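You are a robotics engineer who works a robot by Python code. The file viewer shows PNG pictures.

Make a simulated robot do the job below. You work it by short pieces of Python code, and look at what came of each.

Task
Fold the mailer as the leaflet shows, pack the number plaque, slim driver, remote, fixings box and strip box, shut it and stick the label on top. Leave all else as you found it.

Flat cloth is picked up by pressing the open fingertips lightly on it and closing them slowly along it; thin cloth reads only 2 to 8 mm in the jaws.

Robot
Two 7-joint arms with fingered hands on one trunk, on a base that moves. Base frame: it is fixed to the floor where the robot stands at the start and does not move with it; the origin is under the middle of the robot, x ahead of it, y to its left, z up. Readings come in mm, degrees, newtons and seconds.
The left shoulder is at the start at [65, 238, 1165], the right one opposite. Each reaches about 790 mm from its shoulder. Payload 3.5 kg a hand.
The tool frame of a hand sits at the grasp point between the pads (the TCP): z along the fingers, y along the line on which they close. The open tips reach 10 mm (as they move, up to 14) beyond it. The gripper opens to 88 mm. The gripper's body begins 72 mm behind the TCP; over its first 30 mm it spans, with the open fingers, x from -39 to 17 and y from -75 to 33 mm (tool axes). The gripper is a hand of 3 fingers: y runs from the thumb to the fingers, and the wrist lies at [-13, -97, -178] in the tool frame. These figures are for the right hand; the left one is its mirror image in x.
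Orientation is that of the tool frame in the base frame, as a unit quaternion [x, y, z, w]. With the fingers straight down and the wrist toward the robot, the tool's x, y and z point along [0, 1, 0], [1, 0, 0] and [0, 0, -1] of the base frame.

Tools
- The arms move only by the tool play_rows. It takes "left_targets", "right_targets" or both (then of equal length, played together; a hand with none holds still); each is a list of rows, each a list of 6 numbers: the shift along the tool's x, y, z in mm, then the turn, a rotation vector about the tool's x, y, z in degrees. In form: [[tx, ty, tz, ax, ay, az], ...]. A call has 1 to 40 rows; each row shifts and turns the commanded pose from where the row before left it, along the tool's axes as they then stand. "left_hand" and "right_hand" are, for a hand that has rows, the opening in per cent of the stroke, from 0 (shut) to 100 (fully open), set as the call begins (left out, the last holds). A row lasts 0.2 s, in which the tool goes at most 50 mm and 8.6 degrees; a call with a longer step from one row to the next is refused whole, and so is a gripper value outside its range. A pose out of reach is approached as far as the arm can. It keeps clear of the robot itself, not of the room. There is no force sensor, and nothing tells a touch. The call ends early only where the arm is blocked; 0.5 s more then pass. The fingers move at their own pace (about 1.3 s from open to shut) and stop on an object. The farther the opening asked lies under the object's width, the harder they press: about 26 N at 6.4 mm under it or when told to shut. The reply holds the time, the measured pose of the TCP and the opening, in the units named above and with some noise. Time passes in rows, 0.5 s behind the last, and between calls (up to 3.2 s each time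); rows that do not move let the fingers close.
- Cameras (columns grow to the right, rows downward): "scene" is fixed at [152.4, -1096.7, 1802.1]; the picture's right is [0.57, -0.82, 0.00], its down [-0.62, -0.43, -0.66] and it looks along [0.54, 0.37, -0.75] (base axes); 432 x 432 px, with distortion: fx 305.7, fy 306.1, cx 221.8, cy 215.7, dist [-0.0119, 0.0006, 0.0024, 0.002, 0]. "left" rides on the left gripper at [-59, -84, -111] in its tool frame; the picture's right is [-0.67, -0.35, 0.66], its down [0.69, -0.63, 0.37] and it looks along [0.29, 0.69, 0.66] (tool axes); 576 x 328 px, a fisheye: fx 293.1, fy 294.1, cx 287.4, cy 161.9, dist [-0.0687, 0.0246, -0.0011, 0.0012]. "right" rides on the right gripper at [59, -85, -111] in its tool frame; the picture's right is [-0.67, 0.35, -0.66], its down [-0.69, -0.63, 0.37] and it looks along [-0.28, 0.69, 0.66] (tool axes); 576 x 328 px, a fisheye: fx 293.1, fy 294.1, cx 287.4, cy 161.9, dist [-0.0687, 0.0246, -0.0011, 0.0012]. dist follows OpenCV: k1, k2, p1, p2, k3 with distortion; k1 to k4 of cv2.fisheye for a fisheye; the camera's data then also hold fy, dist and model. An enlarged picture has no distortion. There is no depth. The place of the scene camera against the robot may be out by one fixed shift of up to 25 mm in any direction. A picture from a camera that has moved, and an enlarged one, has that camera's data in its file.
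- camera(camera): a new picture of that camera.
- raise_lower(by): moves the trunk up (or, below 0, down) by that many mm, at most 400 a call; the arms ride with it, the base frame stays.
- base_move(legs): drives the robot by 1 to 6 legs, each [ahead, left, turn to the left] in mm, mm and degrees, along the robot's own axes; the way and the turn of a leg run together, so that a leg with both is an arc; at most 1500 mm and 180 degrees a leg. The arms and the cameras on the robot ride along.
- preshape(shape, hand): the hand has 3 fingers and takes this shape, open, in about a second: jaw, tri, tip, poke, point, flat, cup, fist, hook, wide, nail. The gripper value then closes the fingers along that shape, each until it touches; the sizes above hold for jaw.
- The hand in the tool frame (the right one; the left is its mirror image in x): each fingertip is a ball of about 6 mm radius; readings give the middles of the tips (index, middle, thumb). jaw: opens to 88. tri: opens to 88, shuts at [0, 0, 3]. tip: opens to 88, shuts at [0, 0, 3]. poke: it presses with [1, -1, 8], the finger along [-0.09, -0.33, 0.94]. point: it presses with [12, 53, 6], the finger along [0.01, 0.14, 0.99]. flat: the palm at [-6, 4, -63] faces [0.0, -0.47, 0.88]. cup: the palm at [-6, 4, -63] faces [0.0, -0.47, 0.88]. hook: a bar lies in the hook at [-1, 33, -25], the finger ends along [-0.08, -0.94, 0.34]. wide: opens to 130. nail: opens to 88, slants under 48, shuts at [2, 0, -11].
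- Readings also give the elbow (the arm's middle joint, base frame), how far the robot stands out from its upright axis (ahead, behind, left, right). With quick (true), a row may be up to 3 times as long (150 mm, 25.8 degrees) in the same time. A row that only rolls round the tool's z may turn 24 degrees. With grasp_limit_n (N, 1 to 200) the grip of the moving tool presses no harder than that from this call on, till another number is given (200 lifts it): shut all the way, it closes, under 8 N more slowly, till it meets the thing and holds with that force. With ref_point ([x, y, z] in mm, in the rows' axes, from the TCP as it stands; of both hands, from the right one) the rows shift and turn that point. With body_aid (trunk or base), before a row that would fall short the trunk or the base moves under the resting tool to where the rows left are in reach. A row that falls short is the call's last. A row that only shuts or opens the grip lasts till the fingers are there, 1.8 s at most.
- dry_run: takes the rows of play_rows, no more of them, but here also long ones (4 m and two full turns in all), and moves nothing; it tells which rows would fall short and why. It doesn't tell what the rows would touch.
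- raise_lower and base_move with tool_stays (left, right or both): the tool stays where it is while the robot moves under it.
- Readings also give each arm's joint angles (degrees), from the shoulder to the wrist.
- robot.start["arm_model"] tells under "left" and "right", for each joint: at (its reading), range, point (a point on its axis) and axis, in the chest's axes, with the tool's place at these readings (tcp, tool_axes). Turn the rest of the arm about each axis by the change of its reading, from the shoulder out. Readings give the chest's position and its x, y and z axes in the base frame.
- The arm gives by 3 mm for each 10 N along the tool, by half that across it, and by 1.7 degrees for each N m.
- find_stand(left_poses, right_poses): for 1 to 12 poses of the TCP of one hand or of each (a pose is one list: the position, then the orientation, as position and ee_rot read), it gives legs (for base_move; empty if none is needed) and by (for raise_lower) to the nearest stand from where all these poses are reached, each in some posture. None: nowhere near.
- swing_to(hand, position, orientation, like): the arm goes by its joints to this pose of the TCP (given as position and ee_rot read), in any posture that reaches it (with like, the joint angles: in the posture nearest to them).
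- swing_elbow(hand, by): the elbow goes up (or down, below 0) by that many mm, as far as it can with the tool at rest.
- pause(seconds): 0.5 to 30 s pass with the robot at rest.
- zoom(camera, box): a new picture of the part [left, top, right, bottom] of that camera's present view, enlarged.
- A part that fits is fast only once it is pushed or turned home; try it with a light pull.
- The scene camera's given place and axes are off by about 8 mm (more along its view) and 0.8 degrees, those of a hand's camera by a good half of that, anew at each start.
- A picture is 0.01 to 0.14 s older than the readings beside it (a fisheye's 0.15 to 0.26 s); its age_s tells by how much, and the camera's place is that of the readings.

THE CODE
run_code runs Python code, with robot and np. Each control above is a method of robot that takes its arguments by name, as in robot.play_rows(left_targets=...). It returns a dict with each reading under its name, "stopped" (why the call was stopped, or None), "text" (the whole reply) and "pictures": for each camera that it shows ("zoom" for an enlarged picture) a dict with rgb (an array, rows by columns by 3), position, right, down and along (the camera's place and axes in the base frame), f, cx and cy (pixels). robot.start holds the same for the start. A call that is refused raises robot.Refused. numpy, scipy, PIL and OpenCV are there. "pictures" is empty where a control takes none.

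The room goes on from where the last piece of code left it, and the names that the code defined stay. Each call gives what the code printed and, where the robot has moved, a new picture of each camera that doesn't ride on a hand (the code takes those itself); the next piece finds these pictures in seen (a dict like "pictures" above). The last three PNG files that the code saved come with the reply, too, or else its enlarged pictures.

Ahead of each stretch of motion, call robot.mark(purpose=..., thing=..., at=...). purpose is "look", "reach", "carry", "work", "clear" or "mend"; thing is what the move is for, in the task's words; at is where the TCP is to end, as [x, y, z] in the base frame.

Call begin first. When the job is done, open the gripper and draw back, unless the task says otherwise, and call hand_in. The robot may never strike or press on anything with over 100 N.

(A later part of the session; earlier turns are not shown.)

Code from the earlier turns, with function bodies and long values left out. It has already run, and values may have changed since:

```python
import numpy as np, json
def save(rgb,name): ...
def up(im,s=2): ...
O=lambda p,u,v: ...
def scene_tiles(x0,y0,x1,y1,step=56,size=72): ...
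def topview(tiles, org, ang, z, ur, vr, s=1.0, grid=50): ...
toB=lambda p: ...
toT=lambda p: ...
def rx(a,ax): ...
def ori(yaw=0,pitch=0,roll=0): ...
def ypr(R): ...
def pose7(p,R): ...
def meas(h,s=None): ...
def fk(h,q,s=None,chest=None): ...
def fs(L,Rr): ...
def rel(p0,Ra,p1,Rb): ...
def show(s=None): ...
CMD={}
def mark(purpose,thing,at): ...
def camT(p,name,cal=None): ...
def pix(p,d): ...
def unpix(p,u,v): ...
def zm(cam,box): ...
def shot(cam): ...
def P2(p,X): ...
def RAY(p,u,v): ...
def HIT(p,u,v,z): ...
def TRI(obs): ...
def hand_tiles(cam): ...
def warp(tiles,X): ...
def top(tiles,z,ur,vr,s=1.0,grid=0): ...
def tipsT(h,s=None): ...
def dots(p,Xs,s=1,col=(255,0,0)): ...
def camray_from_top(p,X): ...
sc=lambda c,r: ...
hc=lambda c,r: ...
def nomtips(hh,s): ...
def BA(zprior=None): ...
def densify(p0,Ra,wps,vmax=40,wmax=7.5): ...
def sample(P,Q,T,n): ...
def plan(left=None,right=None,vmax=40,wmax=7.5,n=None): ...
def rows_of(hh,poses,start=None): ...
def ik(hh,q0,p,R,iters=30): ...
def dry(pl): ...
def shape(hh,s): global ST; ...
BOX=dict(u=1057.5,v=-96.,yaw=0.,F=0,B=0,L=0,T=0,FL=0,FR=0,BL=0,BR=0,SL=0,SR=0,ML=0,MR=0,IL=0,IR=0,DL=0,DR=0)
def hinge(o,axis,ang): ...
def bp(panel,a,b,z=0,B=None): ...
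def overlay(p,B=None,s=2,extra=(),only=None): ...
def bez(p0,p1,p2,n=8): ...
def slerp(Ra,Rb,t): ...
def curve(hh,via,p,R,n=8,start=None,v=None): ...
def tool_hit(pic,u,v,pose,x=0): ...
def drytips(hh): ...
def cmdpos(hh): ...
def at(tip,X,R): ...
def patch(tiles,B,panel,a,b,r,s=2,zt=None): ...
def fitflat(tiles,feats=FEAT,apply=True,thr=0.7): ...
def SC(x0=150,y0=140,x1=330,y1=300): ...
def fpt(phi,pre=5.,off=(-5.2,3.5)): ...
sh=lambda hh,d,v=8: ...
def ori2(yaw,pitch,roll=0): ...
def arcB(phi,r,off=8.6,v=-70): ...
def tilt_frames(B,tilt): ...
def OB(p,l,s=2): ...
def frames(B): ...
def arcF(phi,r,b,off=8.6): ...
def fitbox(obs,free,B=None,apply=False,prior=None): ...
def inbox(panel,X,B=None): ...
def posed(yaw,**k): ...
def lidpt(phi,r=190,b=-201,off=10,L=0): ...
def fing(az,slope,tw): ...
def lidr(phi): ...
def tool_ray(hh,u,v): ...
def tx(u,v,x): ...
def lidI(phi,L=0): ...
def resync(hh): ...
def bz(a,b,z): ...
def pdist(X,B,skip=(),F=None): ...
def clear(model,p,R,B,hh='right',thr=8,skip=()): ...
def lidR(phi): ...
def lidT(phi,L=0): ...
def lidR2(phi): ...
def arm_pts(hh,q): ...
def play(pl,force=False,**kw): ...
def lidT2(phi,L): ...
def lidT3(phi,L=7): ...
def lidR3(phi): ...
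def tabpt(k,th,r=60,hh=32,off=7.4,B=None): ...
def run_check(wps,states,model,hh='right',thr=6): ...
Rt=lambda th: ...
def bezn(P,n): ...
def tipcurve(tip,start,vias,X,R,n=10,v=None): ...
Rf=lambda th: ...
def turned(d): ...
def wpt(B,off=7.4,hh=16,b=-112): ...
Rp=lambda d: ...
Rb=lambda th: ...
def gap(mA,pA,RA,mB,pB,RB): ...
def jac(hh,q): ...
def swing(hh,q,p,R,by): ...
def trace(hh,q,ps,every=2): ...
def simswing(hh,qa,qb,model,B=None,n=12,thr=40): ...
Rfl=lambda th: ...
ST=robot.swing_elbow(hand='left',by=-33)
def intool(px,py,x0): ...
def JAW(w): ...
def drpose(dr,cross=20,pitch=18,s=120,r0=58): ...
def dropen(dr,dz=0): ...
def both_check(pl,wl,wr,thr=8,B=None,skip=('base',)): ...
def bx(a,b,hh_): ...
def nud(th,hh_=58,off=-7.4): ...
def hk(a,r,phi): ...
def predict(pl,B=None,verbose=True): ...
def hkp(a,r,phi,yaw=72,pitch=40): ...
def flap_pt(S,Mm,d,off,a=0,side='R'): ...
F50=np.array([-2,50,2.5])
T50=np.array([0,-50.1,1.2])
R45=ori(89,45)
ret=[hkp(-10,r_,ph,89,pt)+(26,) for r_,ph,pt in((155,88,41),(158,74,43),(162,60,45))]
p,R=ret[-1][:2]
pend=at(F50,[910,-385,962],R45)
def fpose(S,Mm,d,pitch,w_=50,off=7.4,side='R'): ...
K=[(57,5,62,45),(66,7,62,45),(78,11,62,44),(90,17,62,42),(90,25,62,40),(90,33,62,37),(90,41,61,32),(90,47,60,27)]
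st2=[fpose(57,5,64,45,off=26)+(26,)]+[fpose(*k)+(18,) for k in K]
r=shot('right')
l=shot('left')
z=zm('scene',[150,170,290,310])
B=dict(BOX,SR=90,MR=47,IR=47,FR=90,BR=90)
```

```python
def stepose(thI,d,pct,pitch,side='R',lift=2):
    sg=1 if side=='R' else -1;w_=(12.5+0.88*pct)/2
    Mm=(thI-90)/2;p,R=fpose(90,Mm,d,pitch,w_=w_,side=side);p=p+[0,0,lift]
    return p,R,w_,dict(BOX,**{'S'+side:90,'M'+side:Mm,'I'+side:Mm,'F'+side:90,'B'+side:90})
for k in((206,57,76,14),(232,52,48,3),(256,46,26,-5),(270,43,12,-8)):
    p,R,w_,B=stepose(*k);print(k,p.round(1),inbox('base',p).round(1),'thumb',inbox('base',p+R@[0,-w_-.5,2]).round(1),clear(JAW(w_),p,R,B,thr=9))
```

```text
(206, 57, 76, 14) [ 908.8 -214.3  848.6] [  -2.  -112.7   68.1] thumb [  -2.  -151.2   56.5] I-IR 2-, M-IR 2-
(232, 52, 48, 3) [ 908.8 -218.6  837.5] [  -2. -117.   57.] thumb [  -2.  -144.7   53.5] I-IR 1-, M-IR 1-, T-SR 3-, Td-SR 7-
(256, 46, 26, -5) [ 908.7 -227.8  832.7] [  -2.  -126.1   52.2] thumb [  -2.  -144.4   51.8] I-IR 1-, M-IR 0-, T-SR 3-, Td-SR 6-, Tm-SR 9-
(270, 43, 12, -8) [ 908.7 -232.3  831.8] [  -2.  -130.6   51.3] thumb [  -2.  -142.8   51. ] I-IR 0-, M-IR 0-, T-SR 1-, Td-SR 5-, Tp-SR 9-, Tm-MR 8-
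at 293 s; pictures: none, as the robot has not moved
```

```python
p1,R1,_,_=stepose(208,57,73,13);p2,R2,_,B2=stepose(233,52,47,3)
mark('work','right inner side wall of the mailer',p2)
play(plan(right=[(p1,R1,6)]),right_hand=73,grasp_limit_n=9,quiet=True);print(ST['right_fingertips'])
play(plan(right=[(p2,R2,6)]),right_hand=47);print(ST['right_fingertips'])
s=shot('scene');r=shot('right');l=shot('left');z=zm('scene',[150,170,290,310])
save(overlay(r,B2),'a.png');save(overlay(z,B2),'c.png')
```

```text
right pred q [  88.7   35.8 -127.    89.    35.8   23.4   30.4] elbow [ 832.7 -492.8 1231.4] vrange -514.0 -493.0 zmin 1214.0 err 0.0 forearm gap 71 IR
DRY n=2: every row is in reach
[[4.4, 40.4, 4.5], [-8.8, 42.3, 2.8], [1.3, -36.5, 2.5]]
right pred q [  94.9   29.8 -133.4   89.2   37.6   17.3   38.6] elbow [ 840.7 -455.3 1252.5] vrange -476.0 -455.0 zmin 1242.0 err 0.0 forearm gap 73 IR
DRY n=2: every row is in reach
left [928.7 -47.6 790.8] [-35.    1.5   0.2] w 76.4 jaw  err(meas-cmd) [ 4.3 -0.8  7.8] [-0.7 -1.3 -0. ] 
    elbow [602.7 165.9 956.8] q [13.2, 24.1, -27.1, 100.2, 46.3, -68.5, 16.1]
right [ 910.7 -218.6  838.1] [89.4  3.   0.4] w 59.0 jaw  err(meas-cmd) [2.  0.2 1.3] [-0.   0.4 -0. ] 
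    elbow [ 842.8 -454.5 1254.4] q [95.6, 29.6, -133.7, 89.5, 38.3, 17.3, 38.7]
t 295.0 base [ 496.1 -185. ] 0.3 chest [ 482.7 -182.4 1232.6] [-307.0, 147.0] [495.0, 262.0, 421.0, 340.0]
[[5.4, 36.6, 2.6], [-9.4, 37.5, 2.8], [0.7, -32.0, 2.7]]
at 295 s; pictures: scene, a.png, c.png
```

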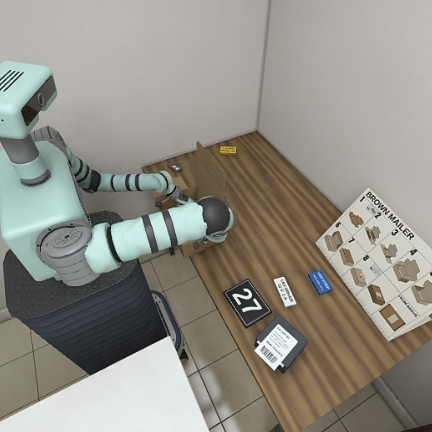

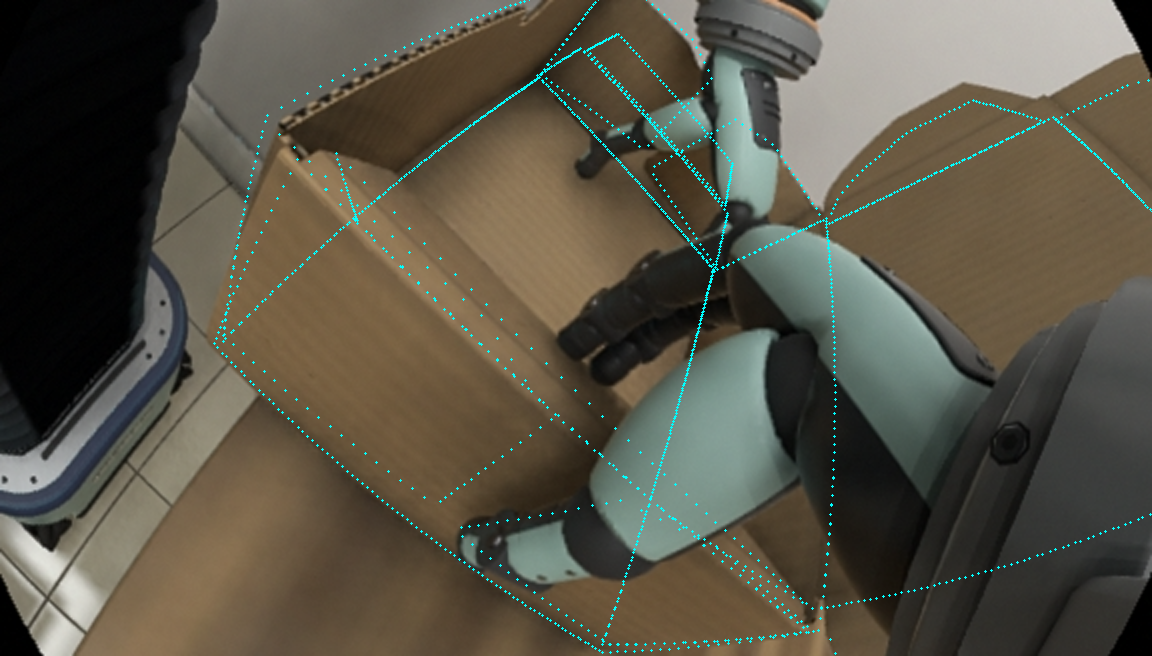

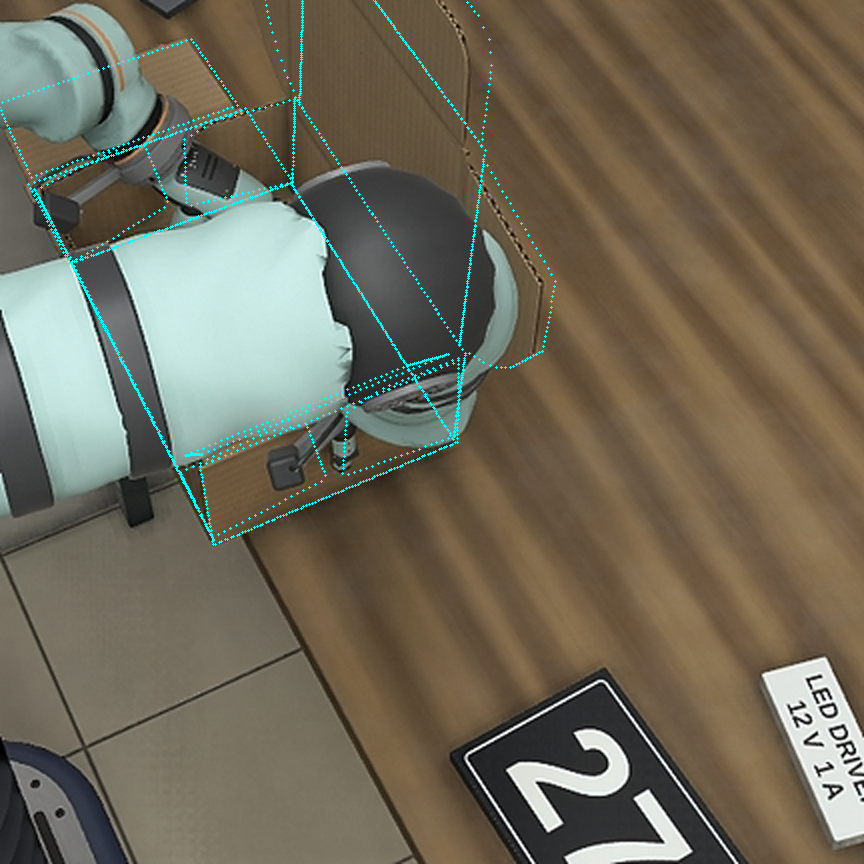

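```python
z4=zm('right',[110,30,250,150]);save(up(z4['rgb']),'a.png');print(z4['rgb'].shape)
z5=zm('right',[200,120,340,240]);save(up(z5['rgb']),'b.png')
z6=zm('right',[340,240,440,328]);save(up(z6['rgb']),'c.png')
print(drytips('right'),meas('right')[0])
```

```text
(576, 576, 3)
[[ 904.5 -193.   835. ]
 [ 918.8 -192.2  835. ]
 [ 908.9 -246.1  833. ]] [ 910.7 -218.6  838.1]
at 300 s; pictures: scene, a.png, b.png, c.png
```

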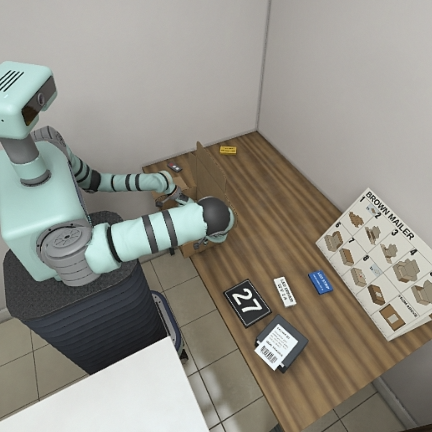

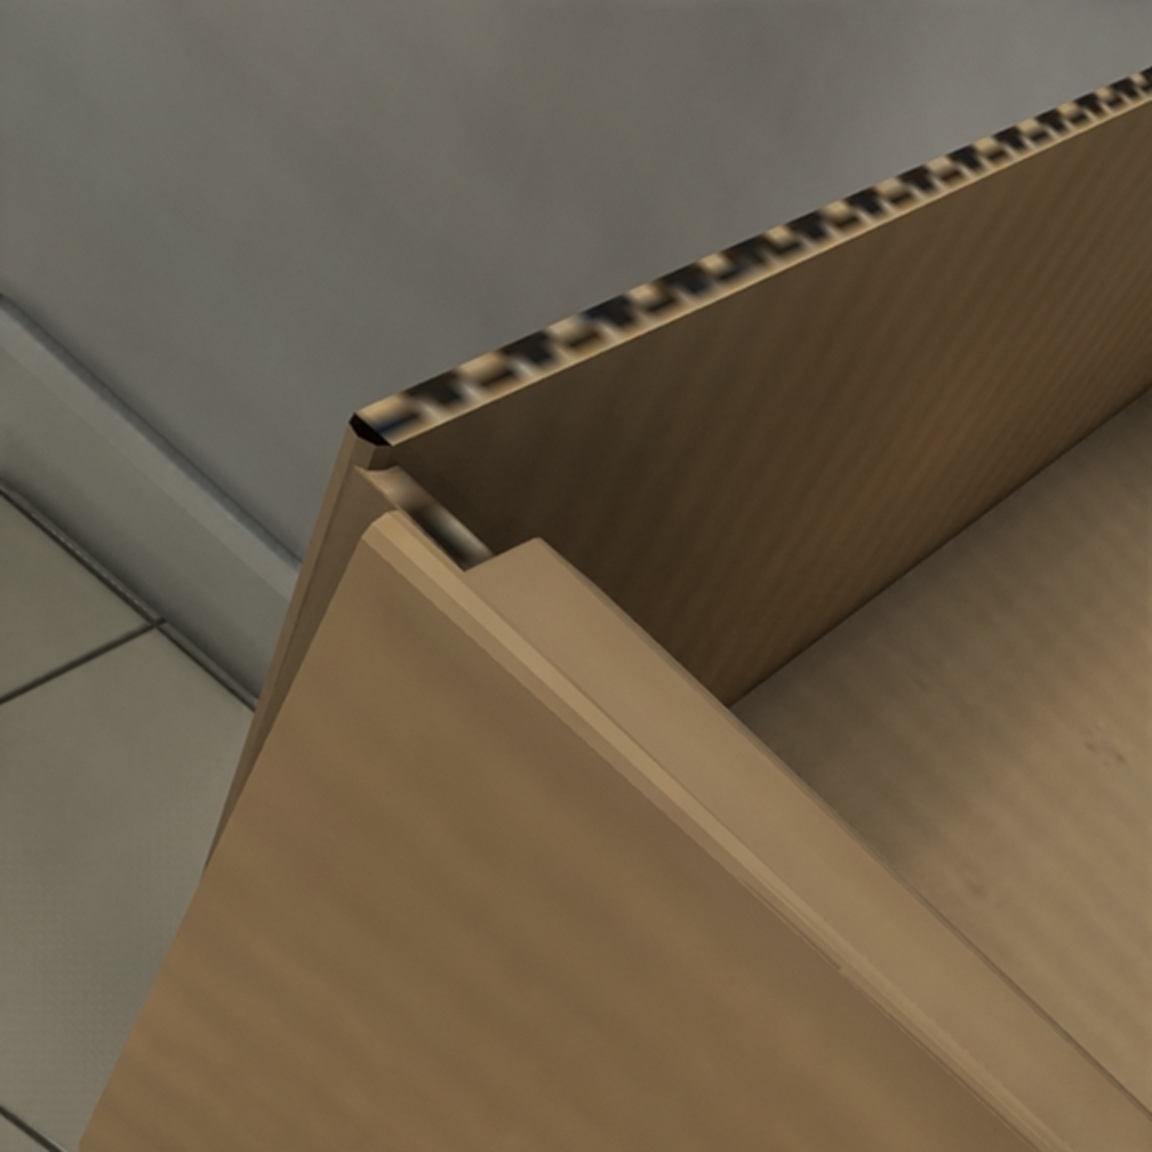

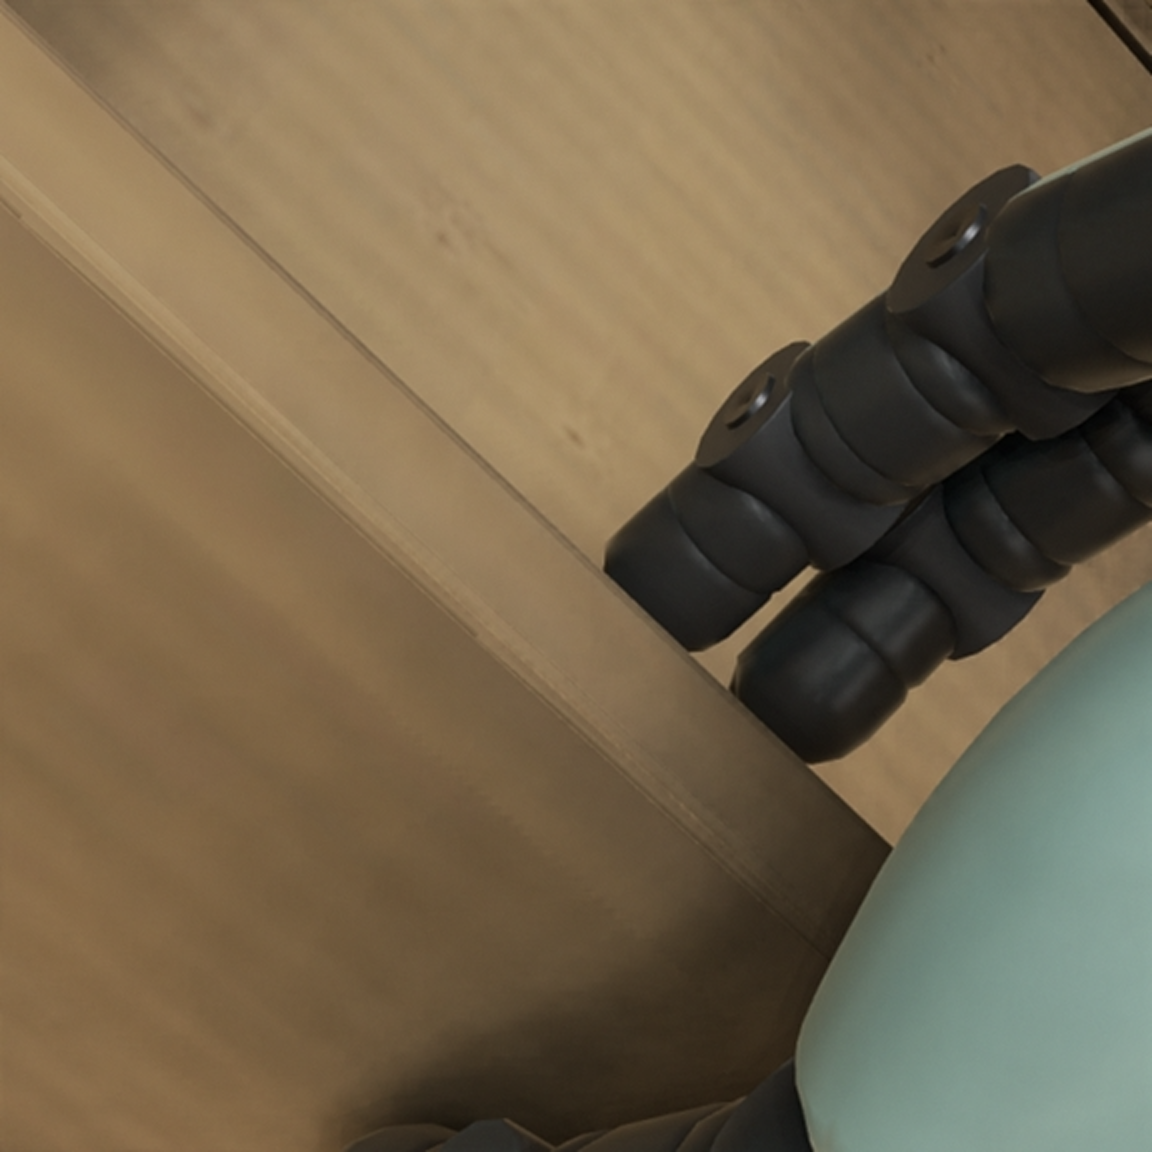

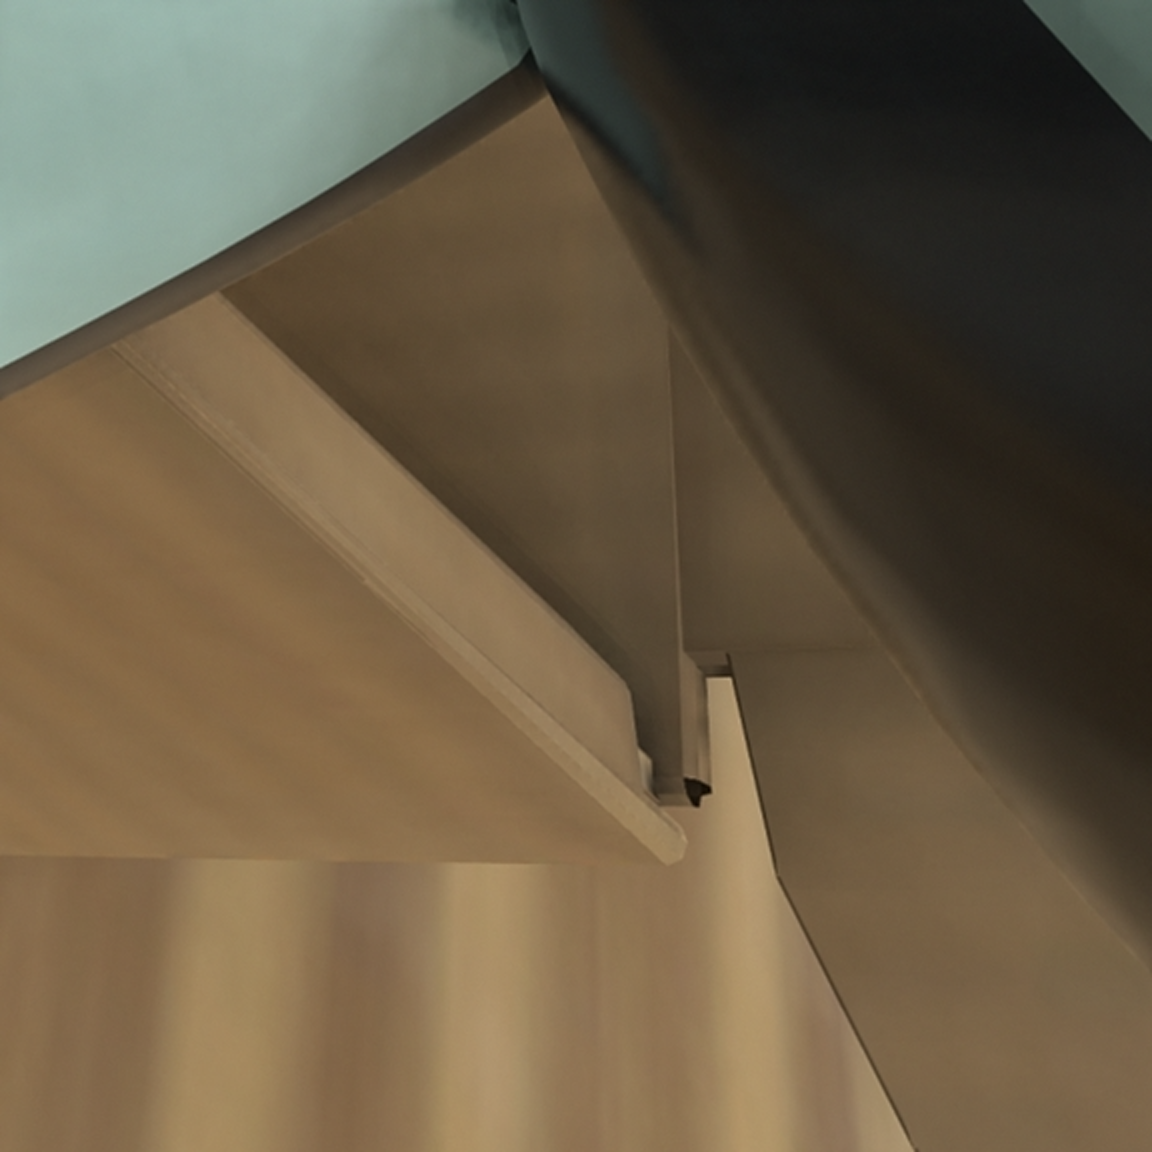

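```python
p3,R3,_,_=stepose(256,48,26,-4,lift=1);p4,R4,_,B4=stepose(270,47,12,-7,lift=0)
mark('work','right inner side wall of the mailer',p4)
play(plan(right=[(p3,R3,5),(p3,R3,5,1)]),right_hand=26,grasp_limit_n=14,quiet=True);print(ST['right_fingertips'],ST['right_gripper_width'])
play(plan(right=[(p4,R4,4),(p4,R4,4,3)]),right_hand=0,grasp_limit_n=20);print(ST['right_fingertips'])
s=shot('scene');r=shot('right');l=shot('left');z=zm('scene',[150,170,290,310])
save(overlay(r,B4),'a.png');save(overlay(l,B4),'b.png');save(up(zm('right',[110,30,250,150])['rgb']),'c.png')
```

```text
right pred q [  99.    24.6 -138.9   88.8   38.6   15.    44.3] elbow [ 843.1 -424.5 1266.2] vrange -445.0 -424.0 zmin 1258.0 err 0.0 forearm gap 75 IR
DRY n=4: every row is in reach
[[4.4, 23.5, 3.1], [-9.0, 25.1, 2.5], [0.6, -17.3, 1.3]] 32.4
right pred q [ 100.7   22.  -141.6   88.4   39.4   14.6   46.5] elbow [ 843.1 -410.4 1270.6] vrange -416.0 -410.0 zmin 1269.0 err 0.001 forearm gap 78 IR
DRY n=5: every row is in reach
left [928.7 -47.9 791.1] [-34.8   1.2   0.2] w 77.1 jaw  err(meas-cmd) [ 4.2 -1.1  8.1] [-0.6 -1.1  0.2] 
    elbow [604.3 162.  959.6] q [13.4, 24.1, -27.1, 100.1, 46.4, -69.0, 16.4]
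right [ 911.1 -231.1  827.4] [89.6 -6.8  0.2] w 25.2 jaw  err(meas-cmd) [2.5 1.3 1.8] [0.2 0.2 0.1] 
    elbow [ 844.9 -412.6 1270.4] q [101.6, 21.7, -141.9, 88.6, 40.2, 15.1, 46.2]
t 303.4 base [ 496.1 -184.9] 0.3 chest [ 482.4 -182.6 1232.6] [-307.0, 147.0] [495.0, 262.0, 420.0, 301.0]
[[5.9, 20.1, 3.1], [-8.8, 21.0, 1.3], [1.3, -10.3, 1.3]]
at 305 s; pictures: scene, a.png, b.png, c.png
```

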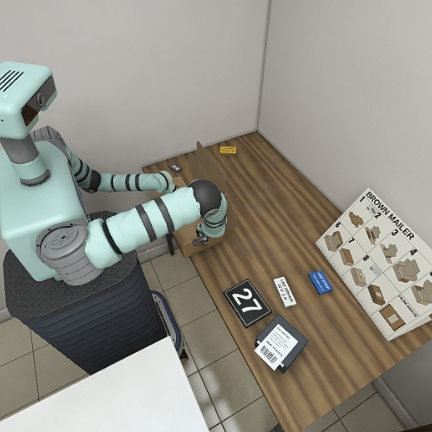

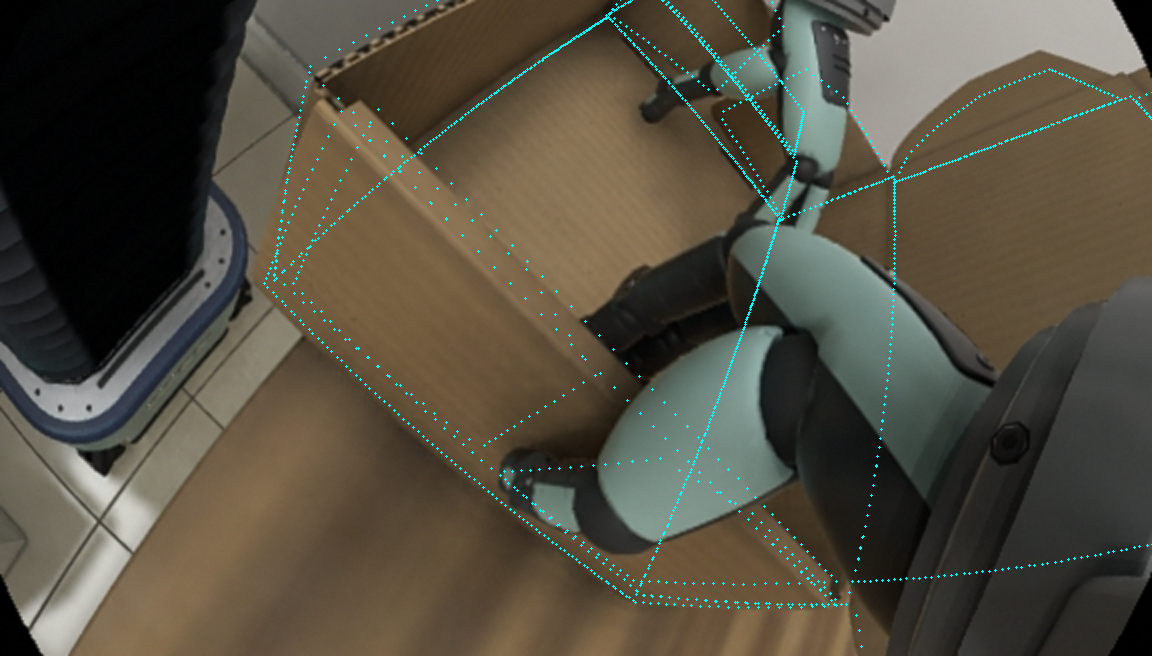

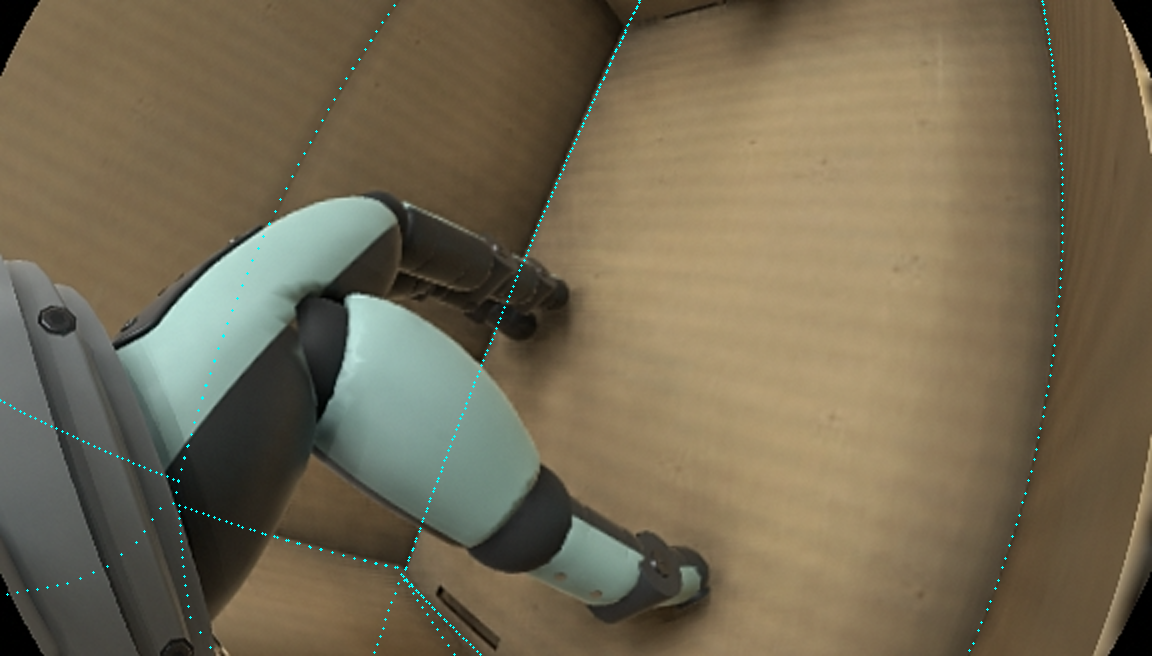

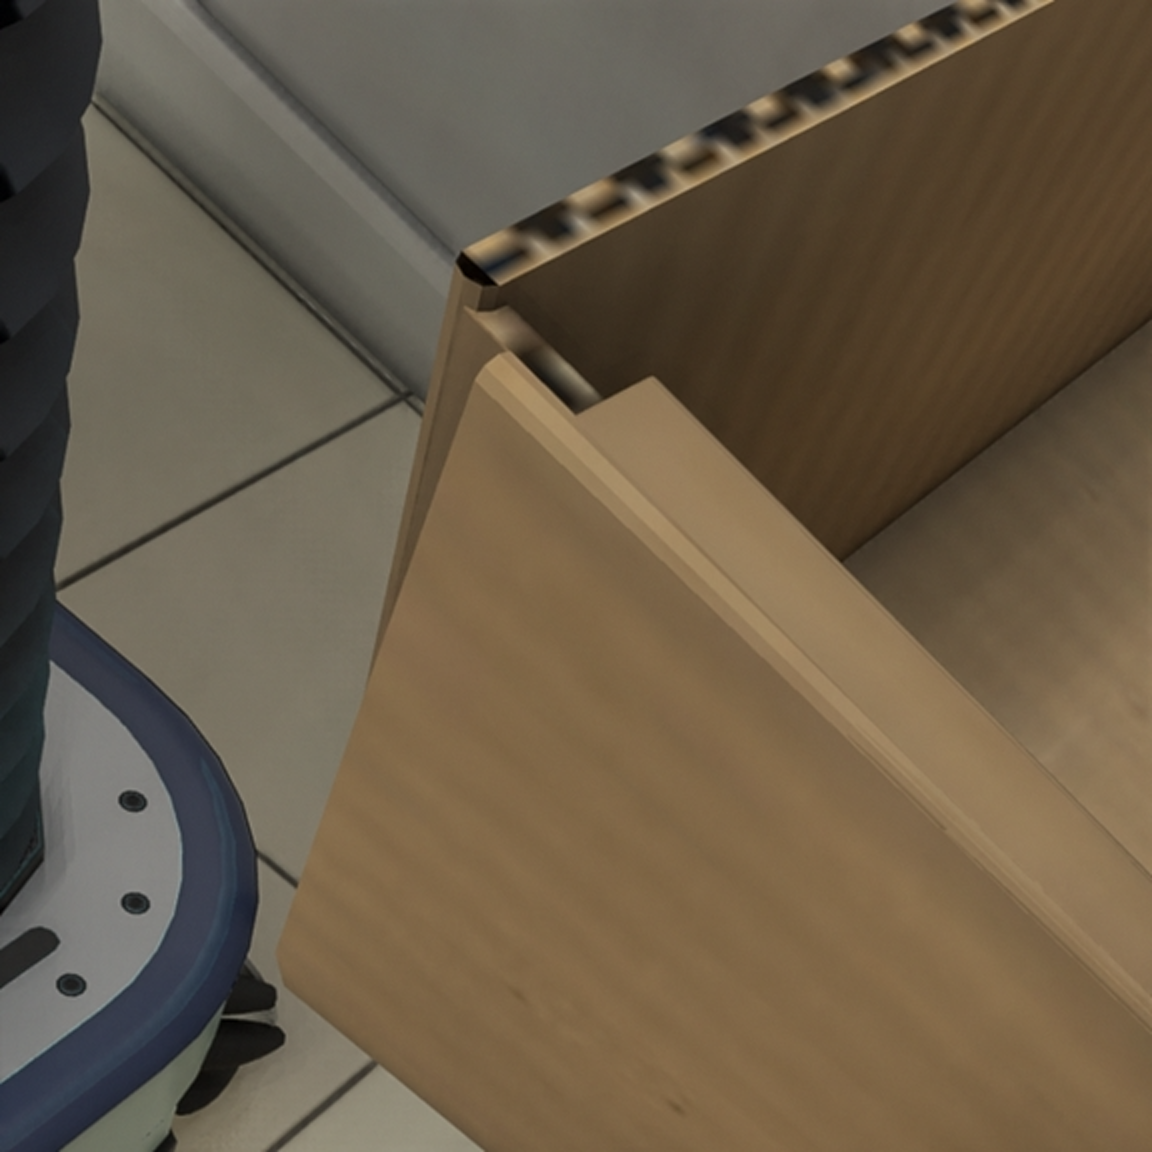

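```python
ST=robot.pause(seconds=0.5);print(ST['right_gripper_width'],ST['right_fingertips'])
z7=zm('left',[290,0,400,60]);save(overlay(z7,B4,only=['base','IR']),'a.png')
print([inbox('base',x).round(1) for x in tipsT('right')])
```

```text
24.1 [[7.0, 20.3, 3.5], [-8.9, 21.6, 3.3], [1.3, -10.3, 1.3]]
[array([  -6.3, -109.7,   41.1]), array([   9.6, -108.4,   41.1]), array([  -0.6, -139.8,   46.9])]
at 308 s; pictures: scene, a.png
```

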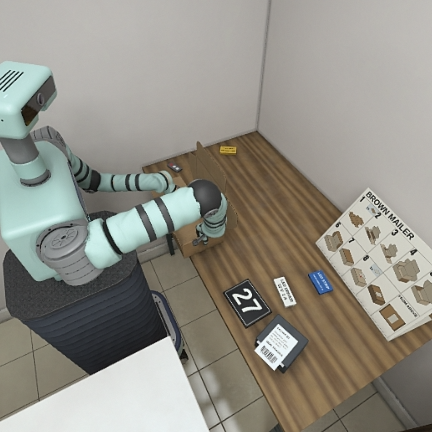

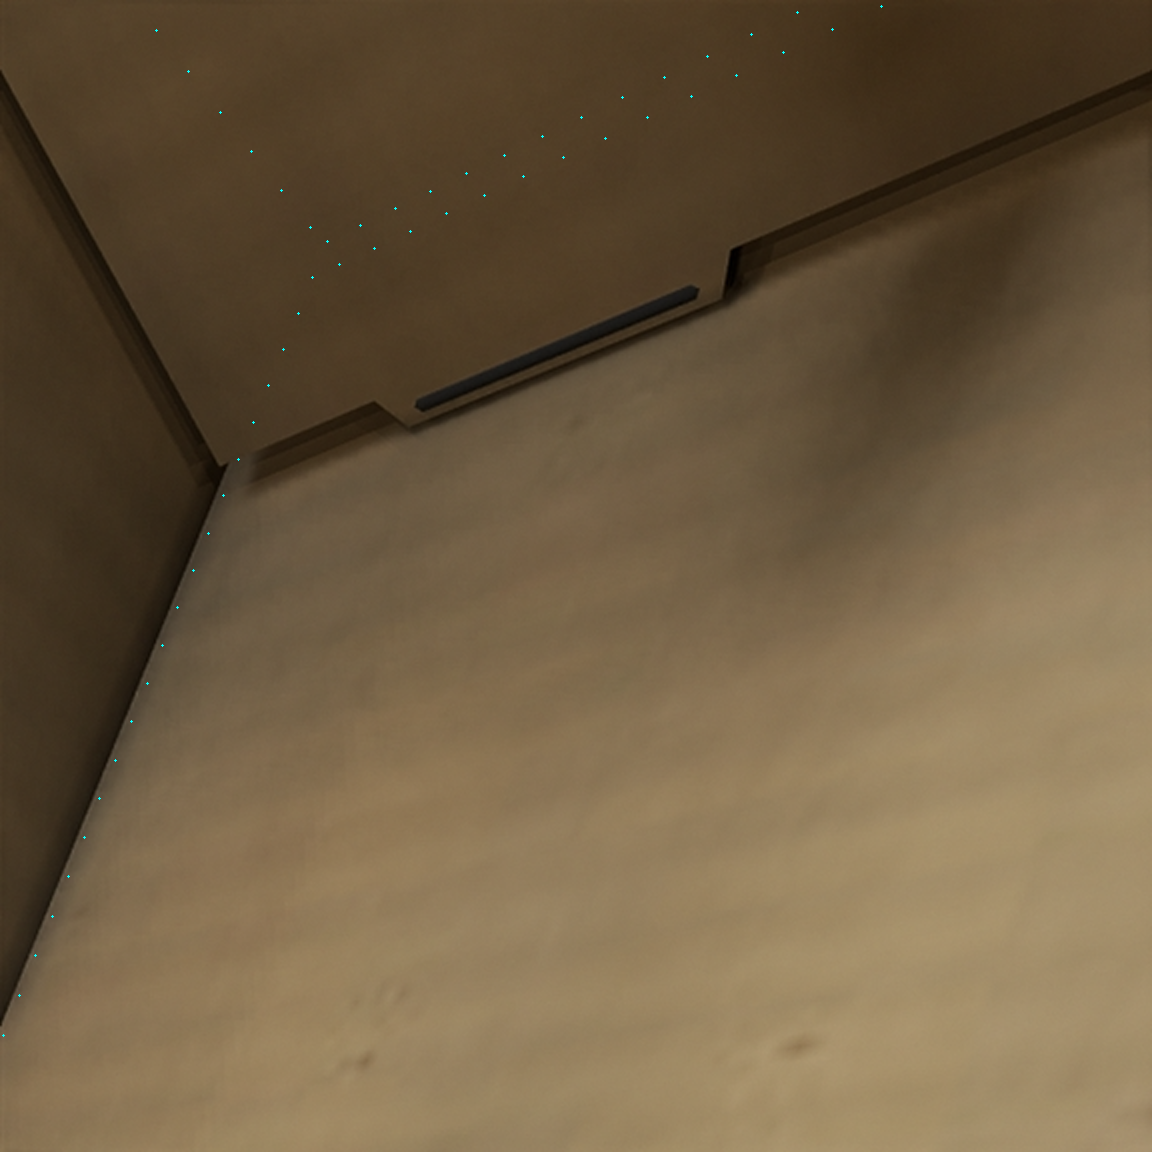

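```python
for px,py in((410,430),(727,303)): print(inbox('base',HIT(z7,(px+.5)/2-.5,(py+.5)/2-.5,782)).round(1))
play(plan(right=[(p4,R4,4,3)]),right_hand=0,grasp_limit_n=200,quiet=True);print(ST['right_gripper_width'],ST['right_fingertips'])
z7=zm('left',[290,0,400,60]);save(overlay(z7,B4,only=['base','IR']),'a.png')
```

```text
[  61.9 -101.4    1.5]
[  31.3 -101.5    1.5]
right pred q [ 100.7   21.9 -141.9   88.3   40.1   14.9   45.8] elbow [ 842.6 -409.1 1270.8] vrange -409.0 -409.0 zmin 1271.0 err 0.0 forearm gap 78 IR
DRY n=3: every row is in reach
23.2 [[3.9, 17.7, 2.3], [-7.9, 19.1, 2.2], [1.5, -10.2, 1.4]]
at 310 s; pictures: scene, a.png
```

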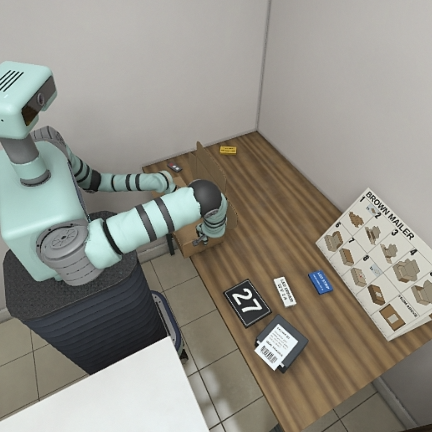

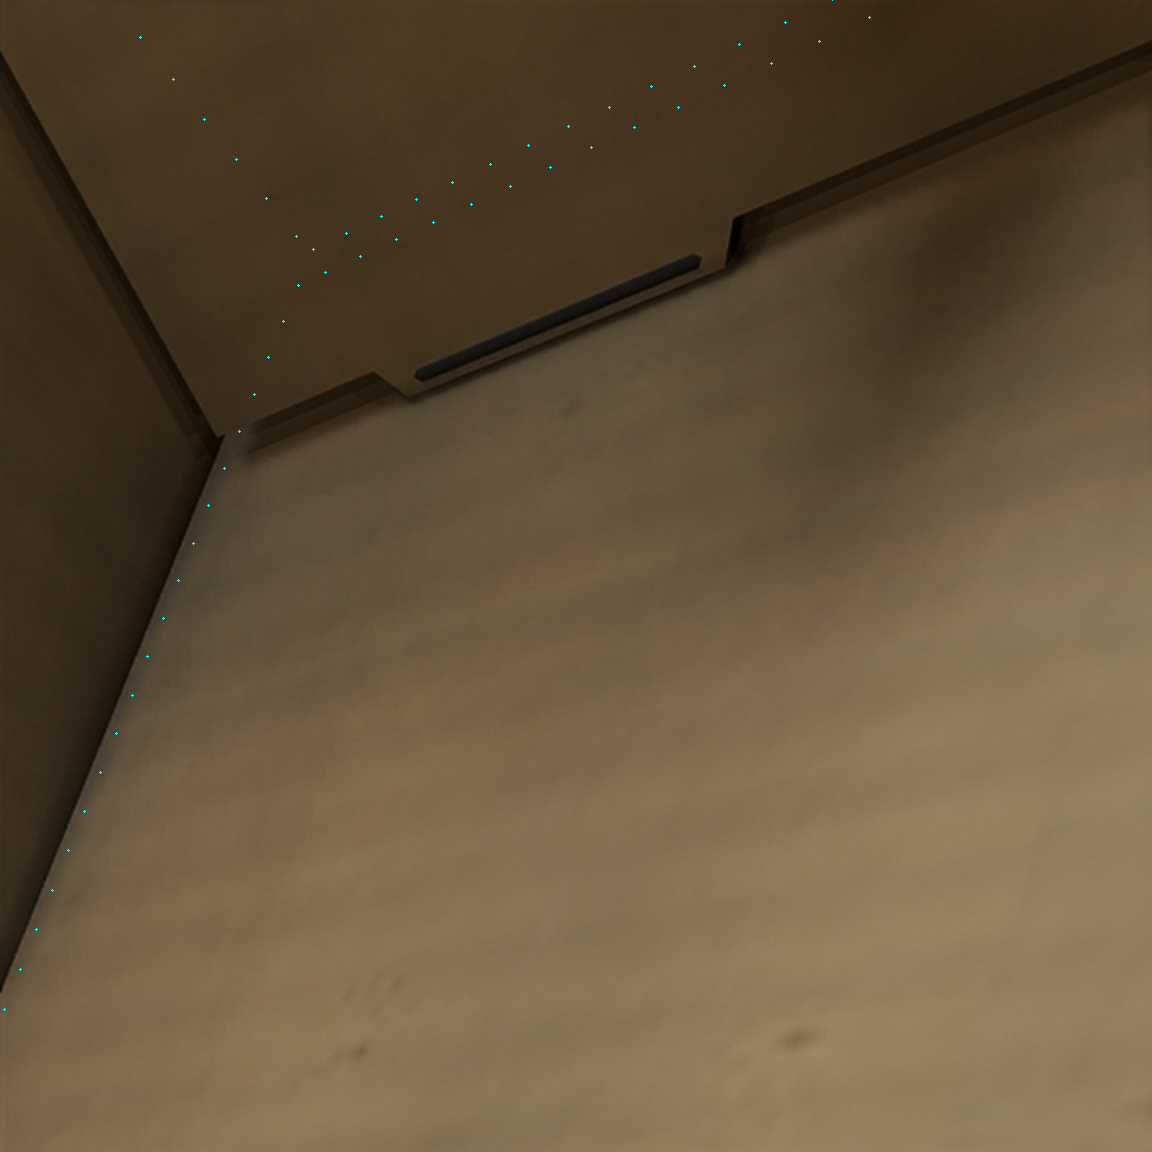

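```python
def foot():
    z7=zm('left',[290,0,400,60]);save(overlay(z7,B4,only=['base','IR']),'a.png');return z7
R5=ori(90+BOX['yaw'],7);p5=p4+[0,-3,1.5]
play(plan(right=[(p5,R5,2,4),(p5,R5,2,2)]));print(ST['right_gripper_width'],ST['right_fingertips'])
print([inbox('base',x).round(1) for x in tipsT('right')])
z7=foot();save(up(zm('right',[110,30,250,150])['rgb']),'c.png')
```

```text
right pred q [  90.6   33.2 -132.6   87.9   38.5   21.9   30.5] elbow [ 836.5 -478.6 1236.4] vrange -479.0 -429.0 zmin 1236.0 err 0.0 forearm gap 69 IR
DRY n=6: every row is in reach
left [929.2 -48.3 791.1] [-34.9   1.2   0.3] w 76.9 jaw  err(meas-cmd) [ 4.8 -1.5  8.1] [-0.5 -1.2  0.1] 
    elbow [601.8 168.3 957.7] q [13.3, 24.1, -27.1, 100.2, 46.3, -68.7, 16.2]
right [ 910.3 -237.2  825.6] [89.6  6.6  0.1] w 14.4 jaw  err(meas-cmd) [ 1.7 -1.8 -1.5] [-0.4  0.1  0.2] 
    elbow [ 839.1 -481.6 1237.7] q [90.6, 33.7, -131.6, 88.3, 35.2, 20.7, 34.0]
t 314.0 base [ 496.1 -185. ] 0.3 chest [ 482.  -184.2 1232.3] [-307.0, 147.0] [495.0, 262.0, 420.0, 373.0]
14.4 [[6.1, 11.3, 2.2], [-8.4, 12.1, 1.4], [0.0, -3.6, 0.4]]
[array([  -6.4, -124.1,   44.2]), array([   8.1, -123.3,   45.1]), array([  -0.3, -139.1,   44.3])]
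at 315 s; pictures: scene, a.png, c.png
```

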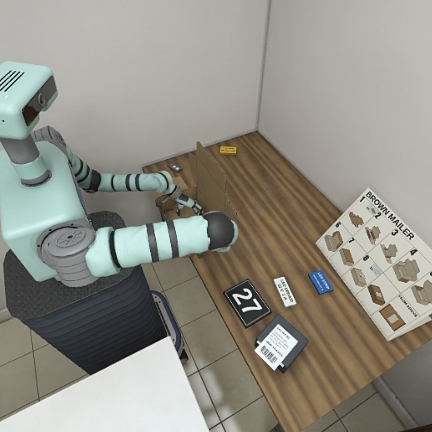

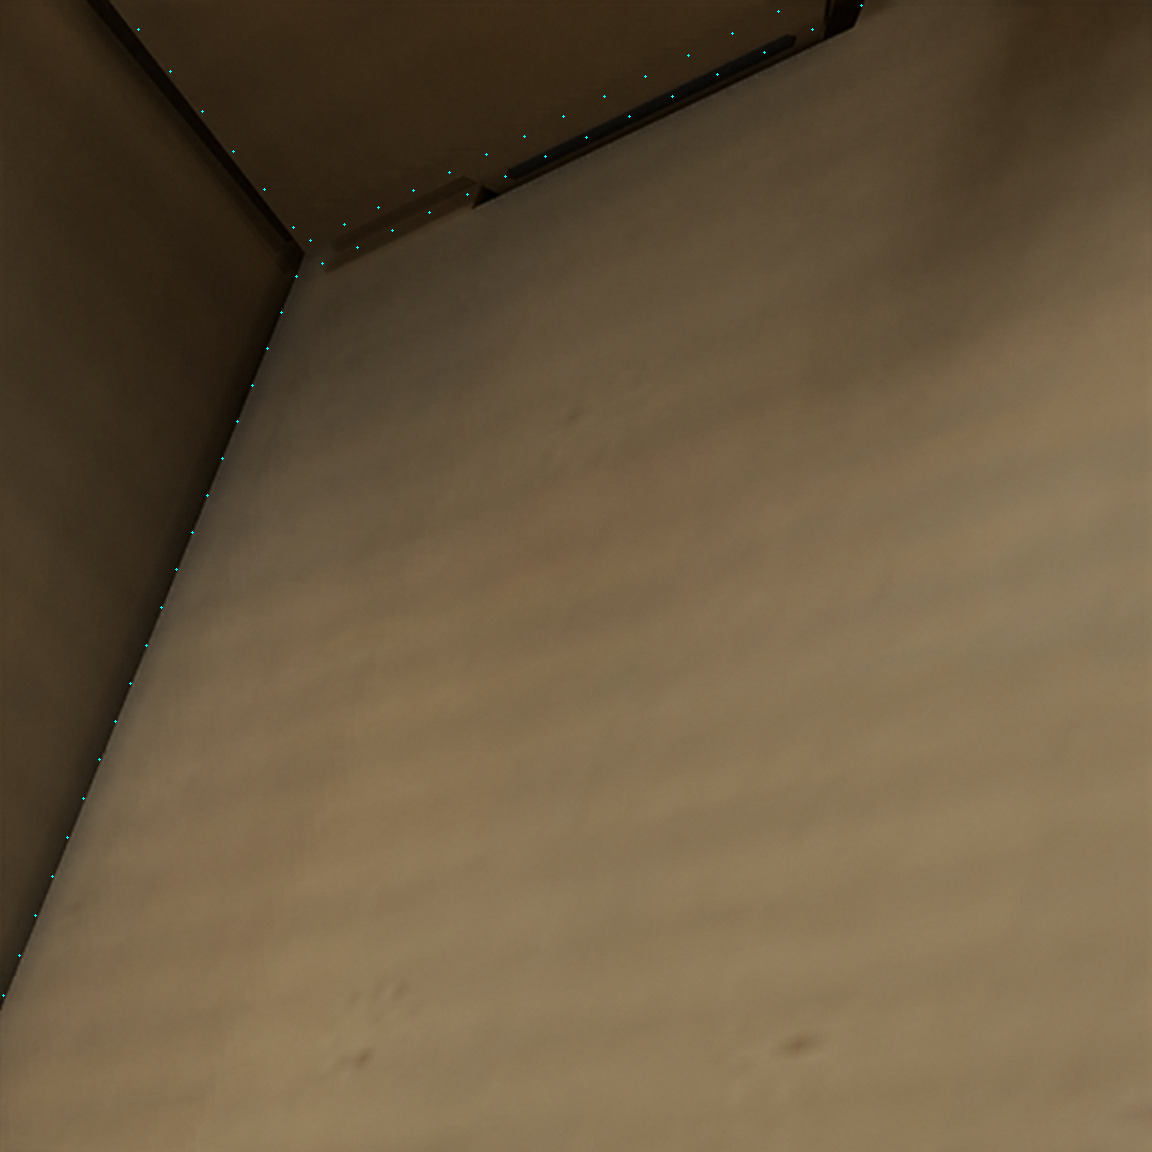

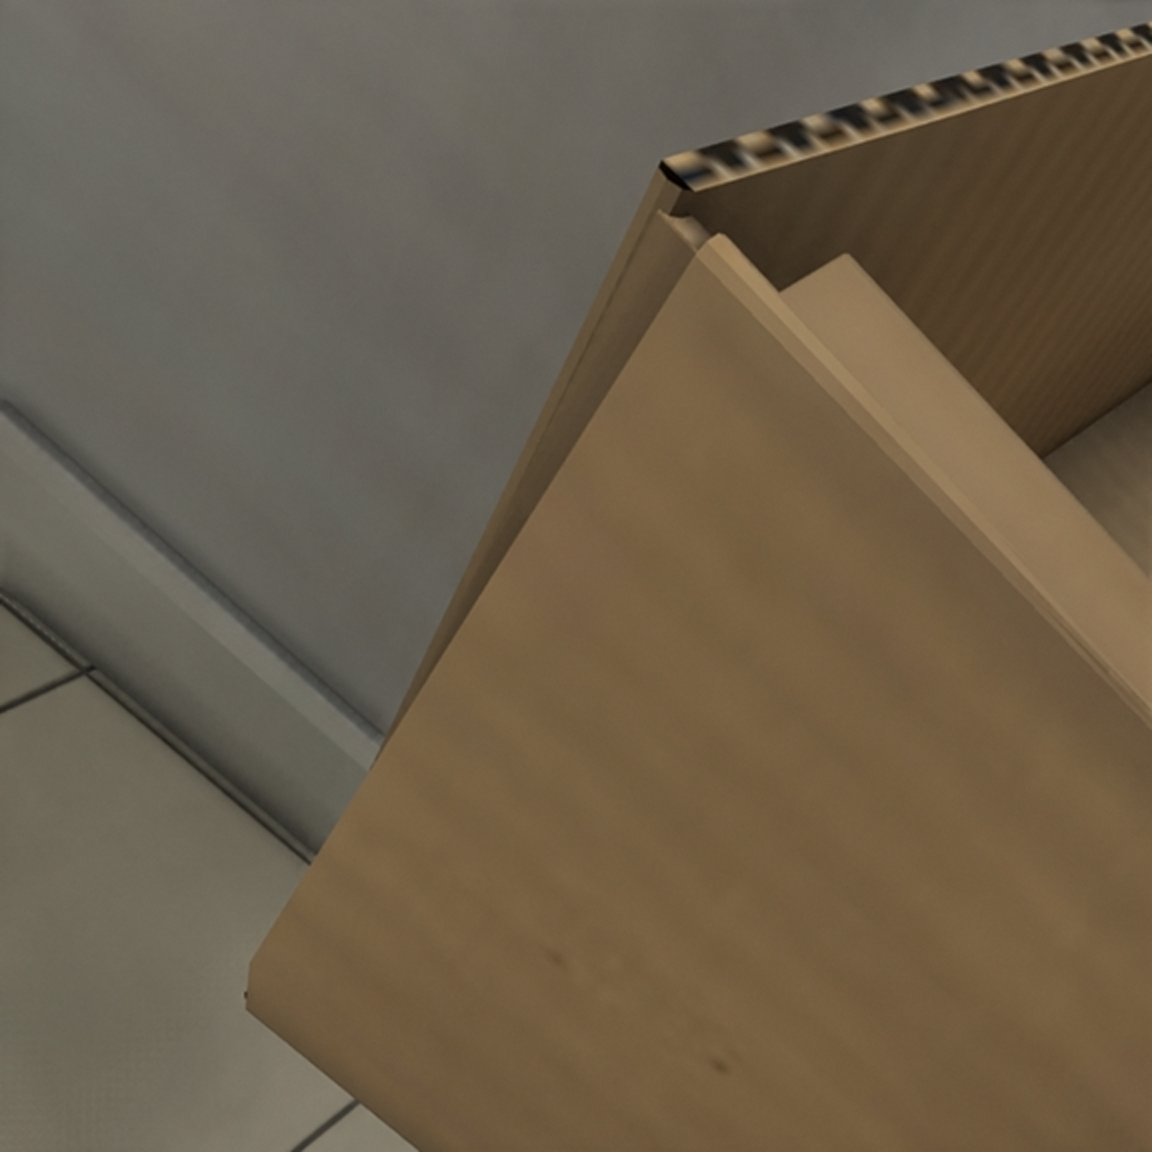

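```python
R6=ori(90+BOX['yaw'],-8);p6=p4+[1,-1.5,-1.5]
play(plan(right=[(p6,R6,2,4),(p6,R6,2,1)]));print(ST['right_gripper_width'],ST['right_fingertips'])
print([inbox('base',x).round(1) for x in tipsT('right')])
z7=zm('left',[300,0,390,30]);save(up(z7['rgb']),'a.png');save(up(zm('right',[110,30,250,150])['rgb']),'c.png')
```

```text
right pred q [ 101.1   21.  -142.3   87.7   37.5   14.7   49.3] elbow [ 842.1 -406.2 1270.5] vrange -467.0 -406.0 zmin 1244.0 err 0.0 forearm gap 70 IR
DRY n=5: every row is in reach
left [929.  -47.9 791. ] [-35.    1.2   0.3] w 76.9 jaw  err(meas-cmd) [ 4.5 -1.1  8. ] [-0.5 -1.2 -0. ] 
    elbow [601.8 168.3 957.7] q [13.3, 24.2, -27.1, 100.1, 46.4, -68.7, 16.2]
right [ 911.3 -233.5  826.1] [89.3 -7.8 -0.1] w 12.4 jaw  err(meas-cmd) [1.6 0.4 2. ] [ 0.2 -0.1 -0.1] 
    elbow [ 846.2 -406.3 1272. ] q [101.9, 21.1, -142.5, 88.5, 39.9, 14.5, 47.4]
t 318.5 base [ 496.1 -185. ] 0.3 chest [ 481.7 -183.9 1232.3] [-307.0, 147.0] [495.0, 262.0, 420.0, 300.0]
12.4 [[8.2, 8.6, 0.8], [-10.4, 10.0, 0.0], [2.1, -6.3, 0.8]]
[array([  -7.5, -123.4,   43.6]), array([  11.1, -121.9,   44.3]), array([  -1.5, -138.2,   45.7])]
at 320 s; pictures: scene, a.png, c.png
```

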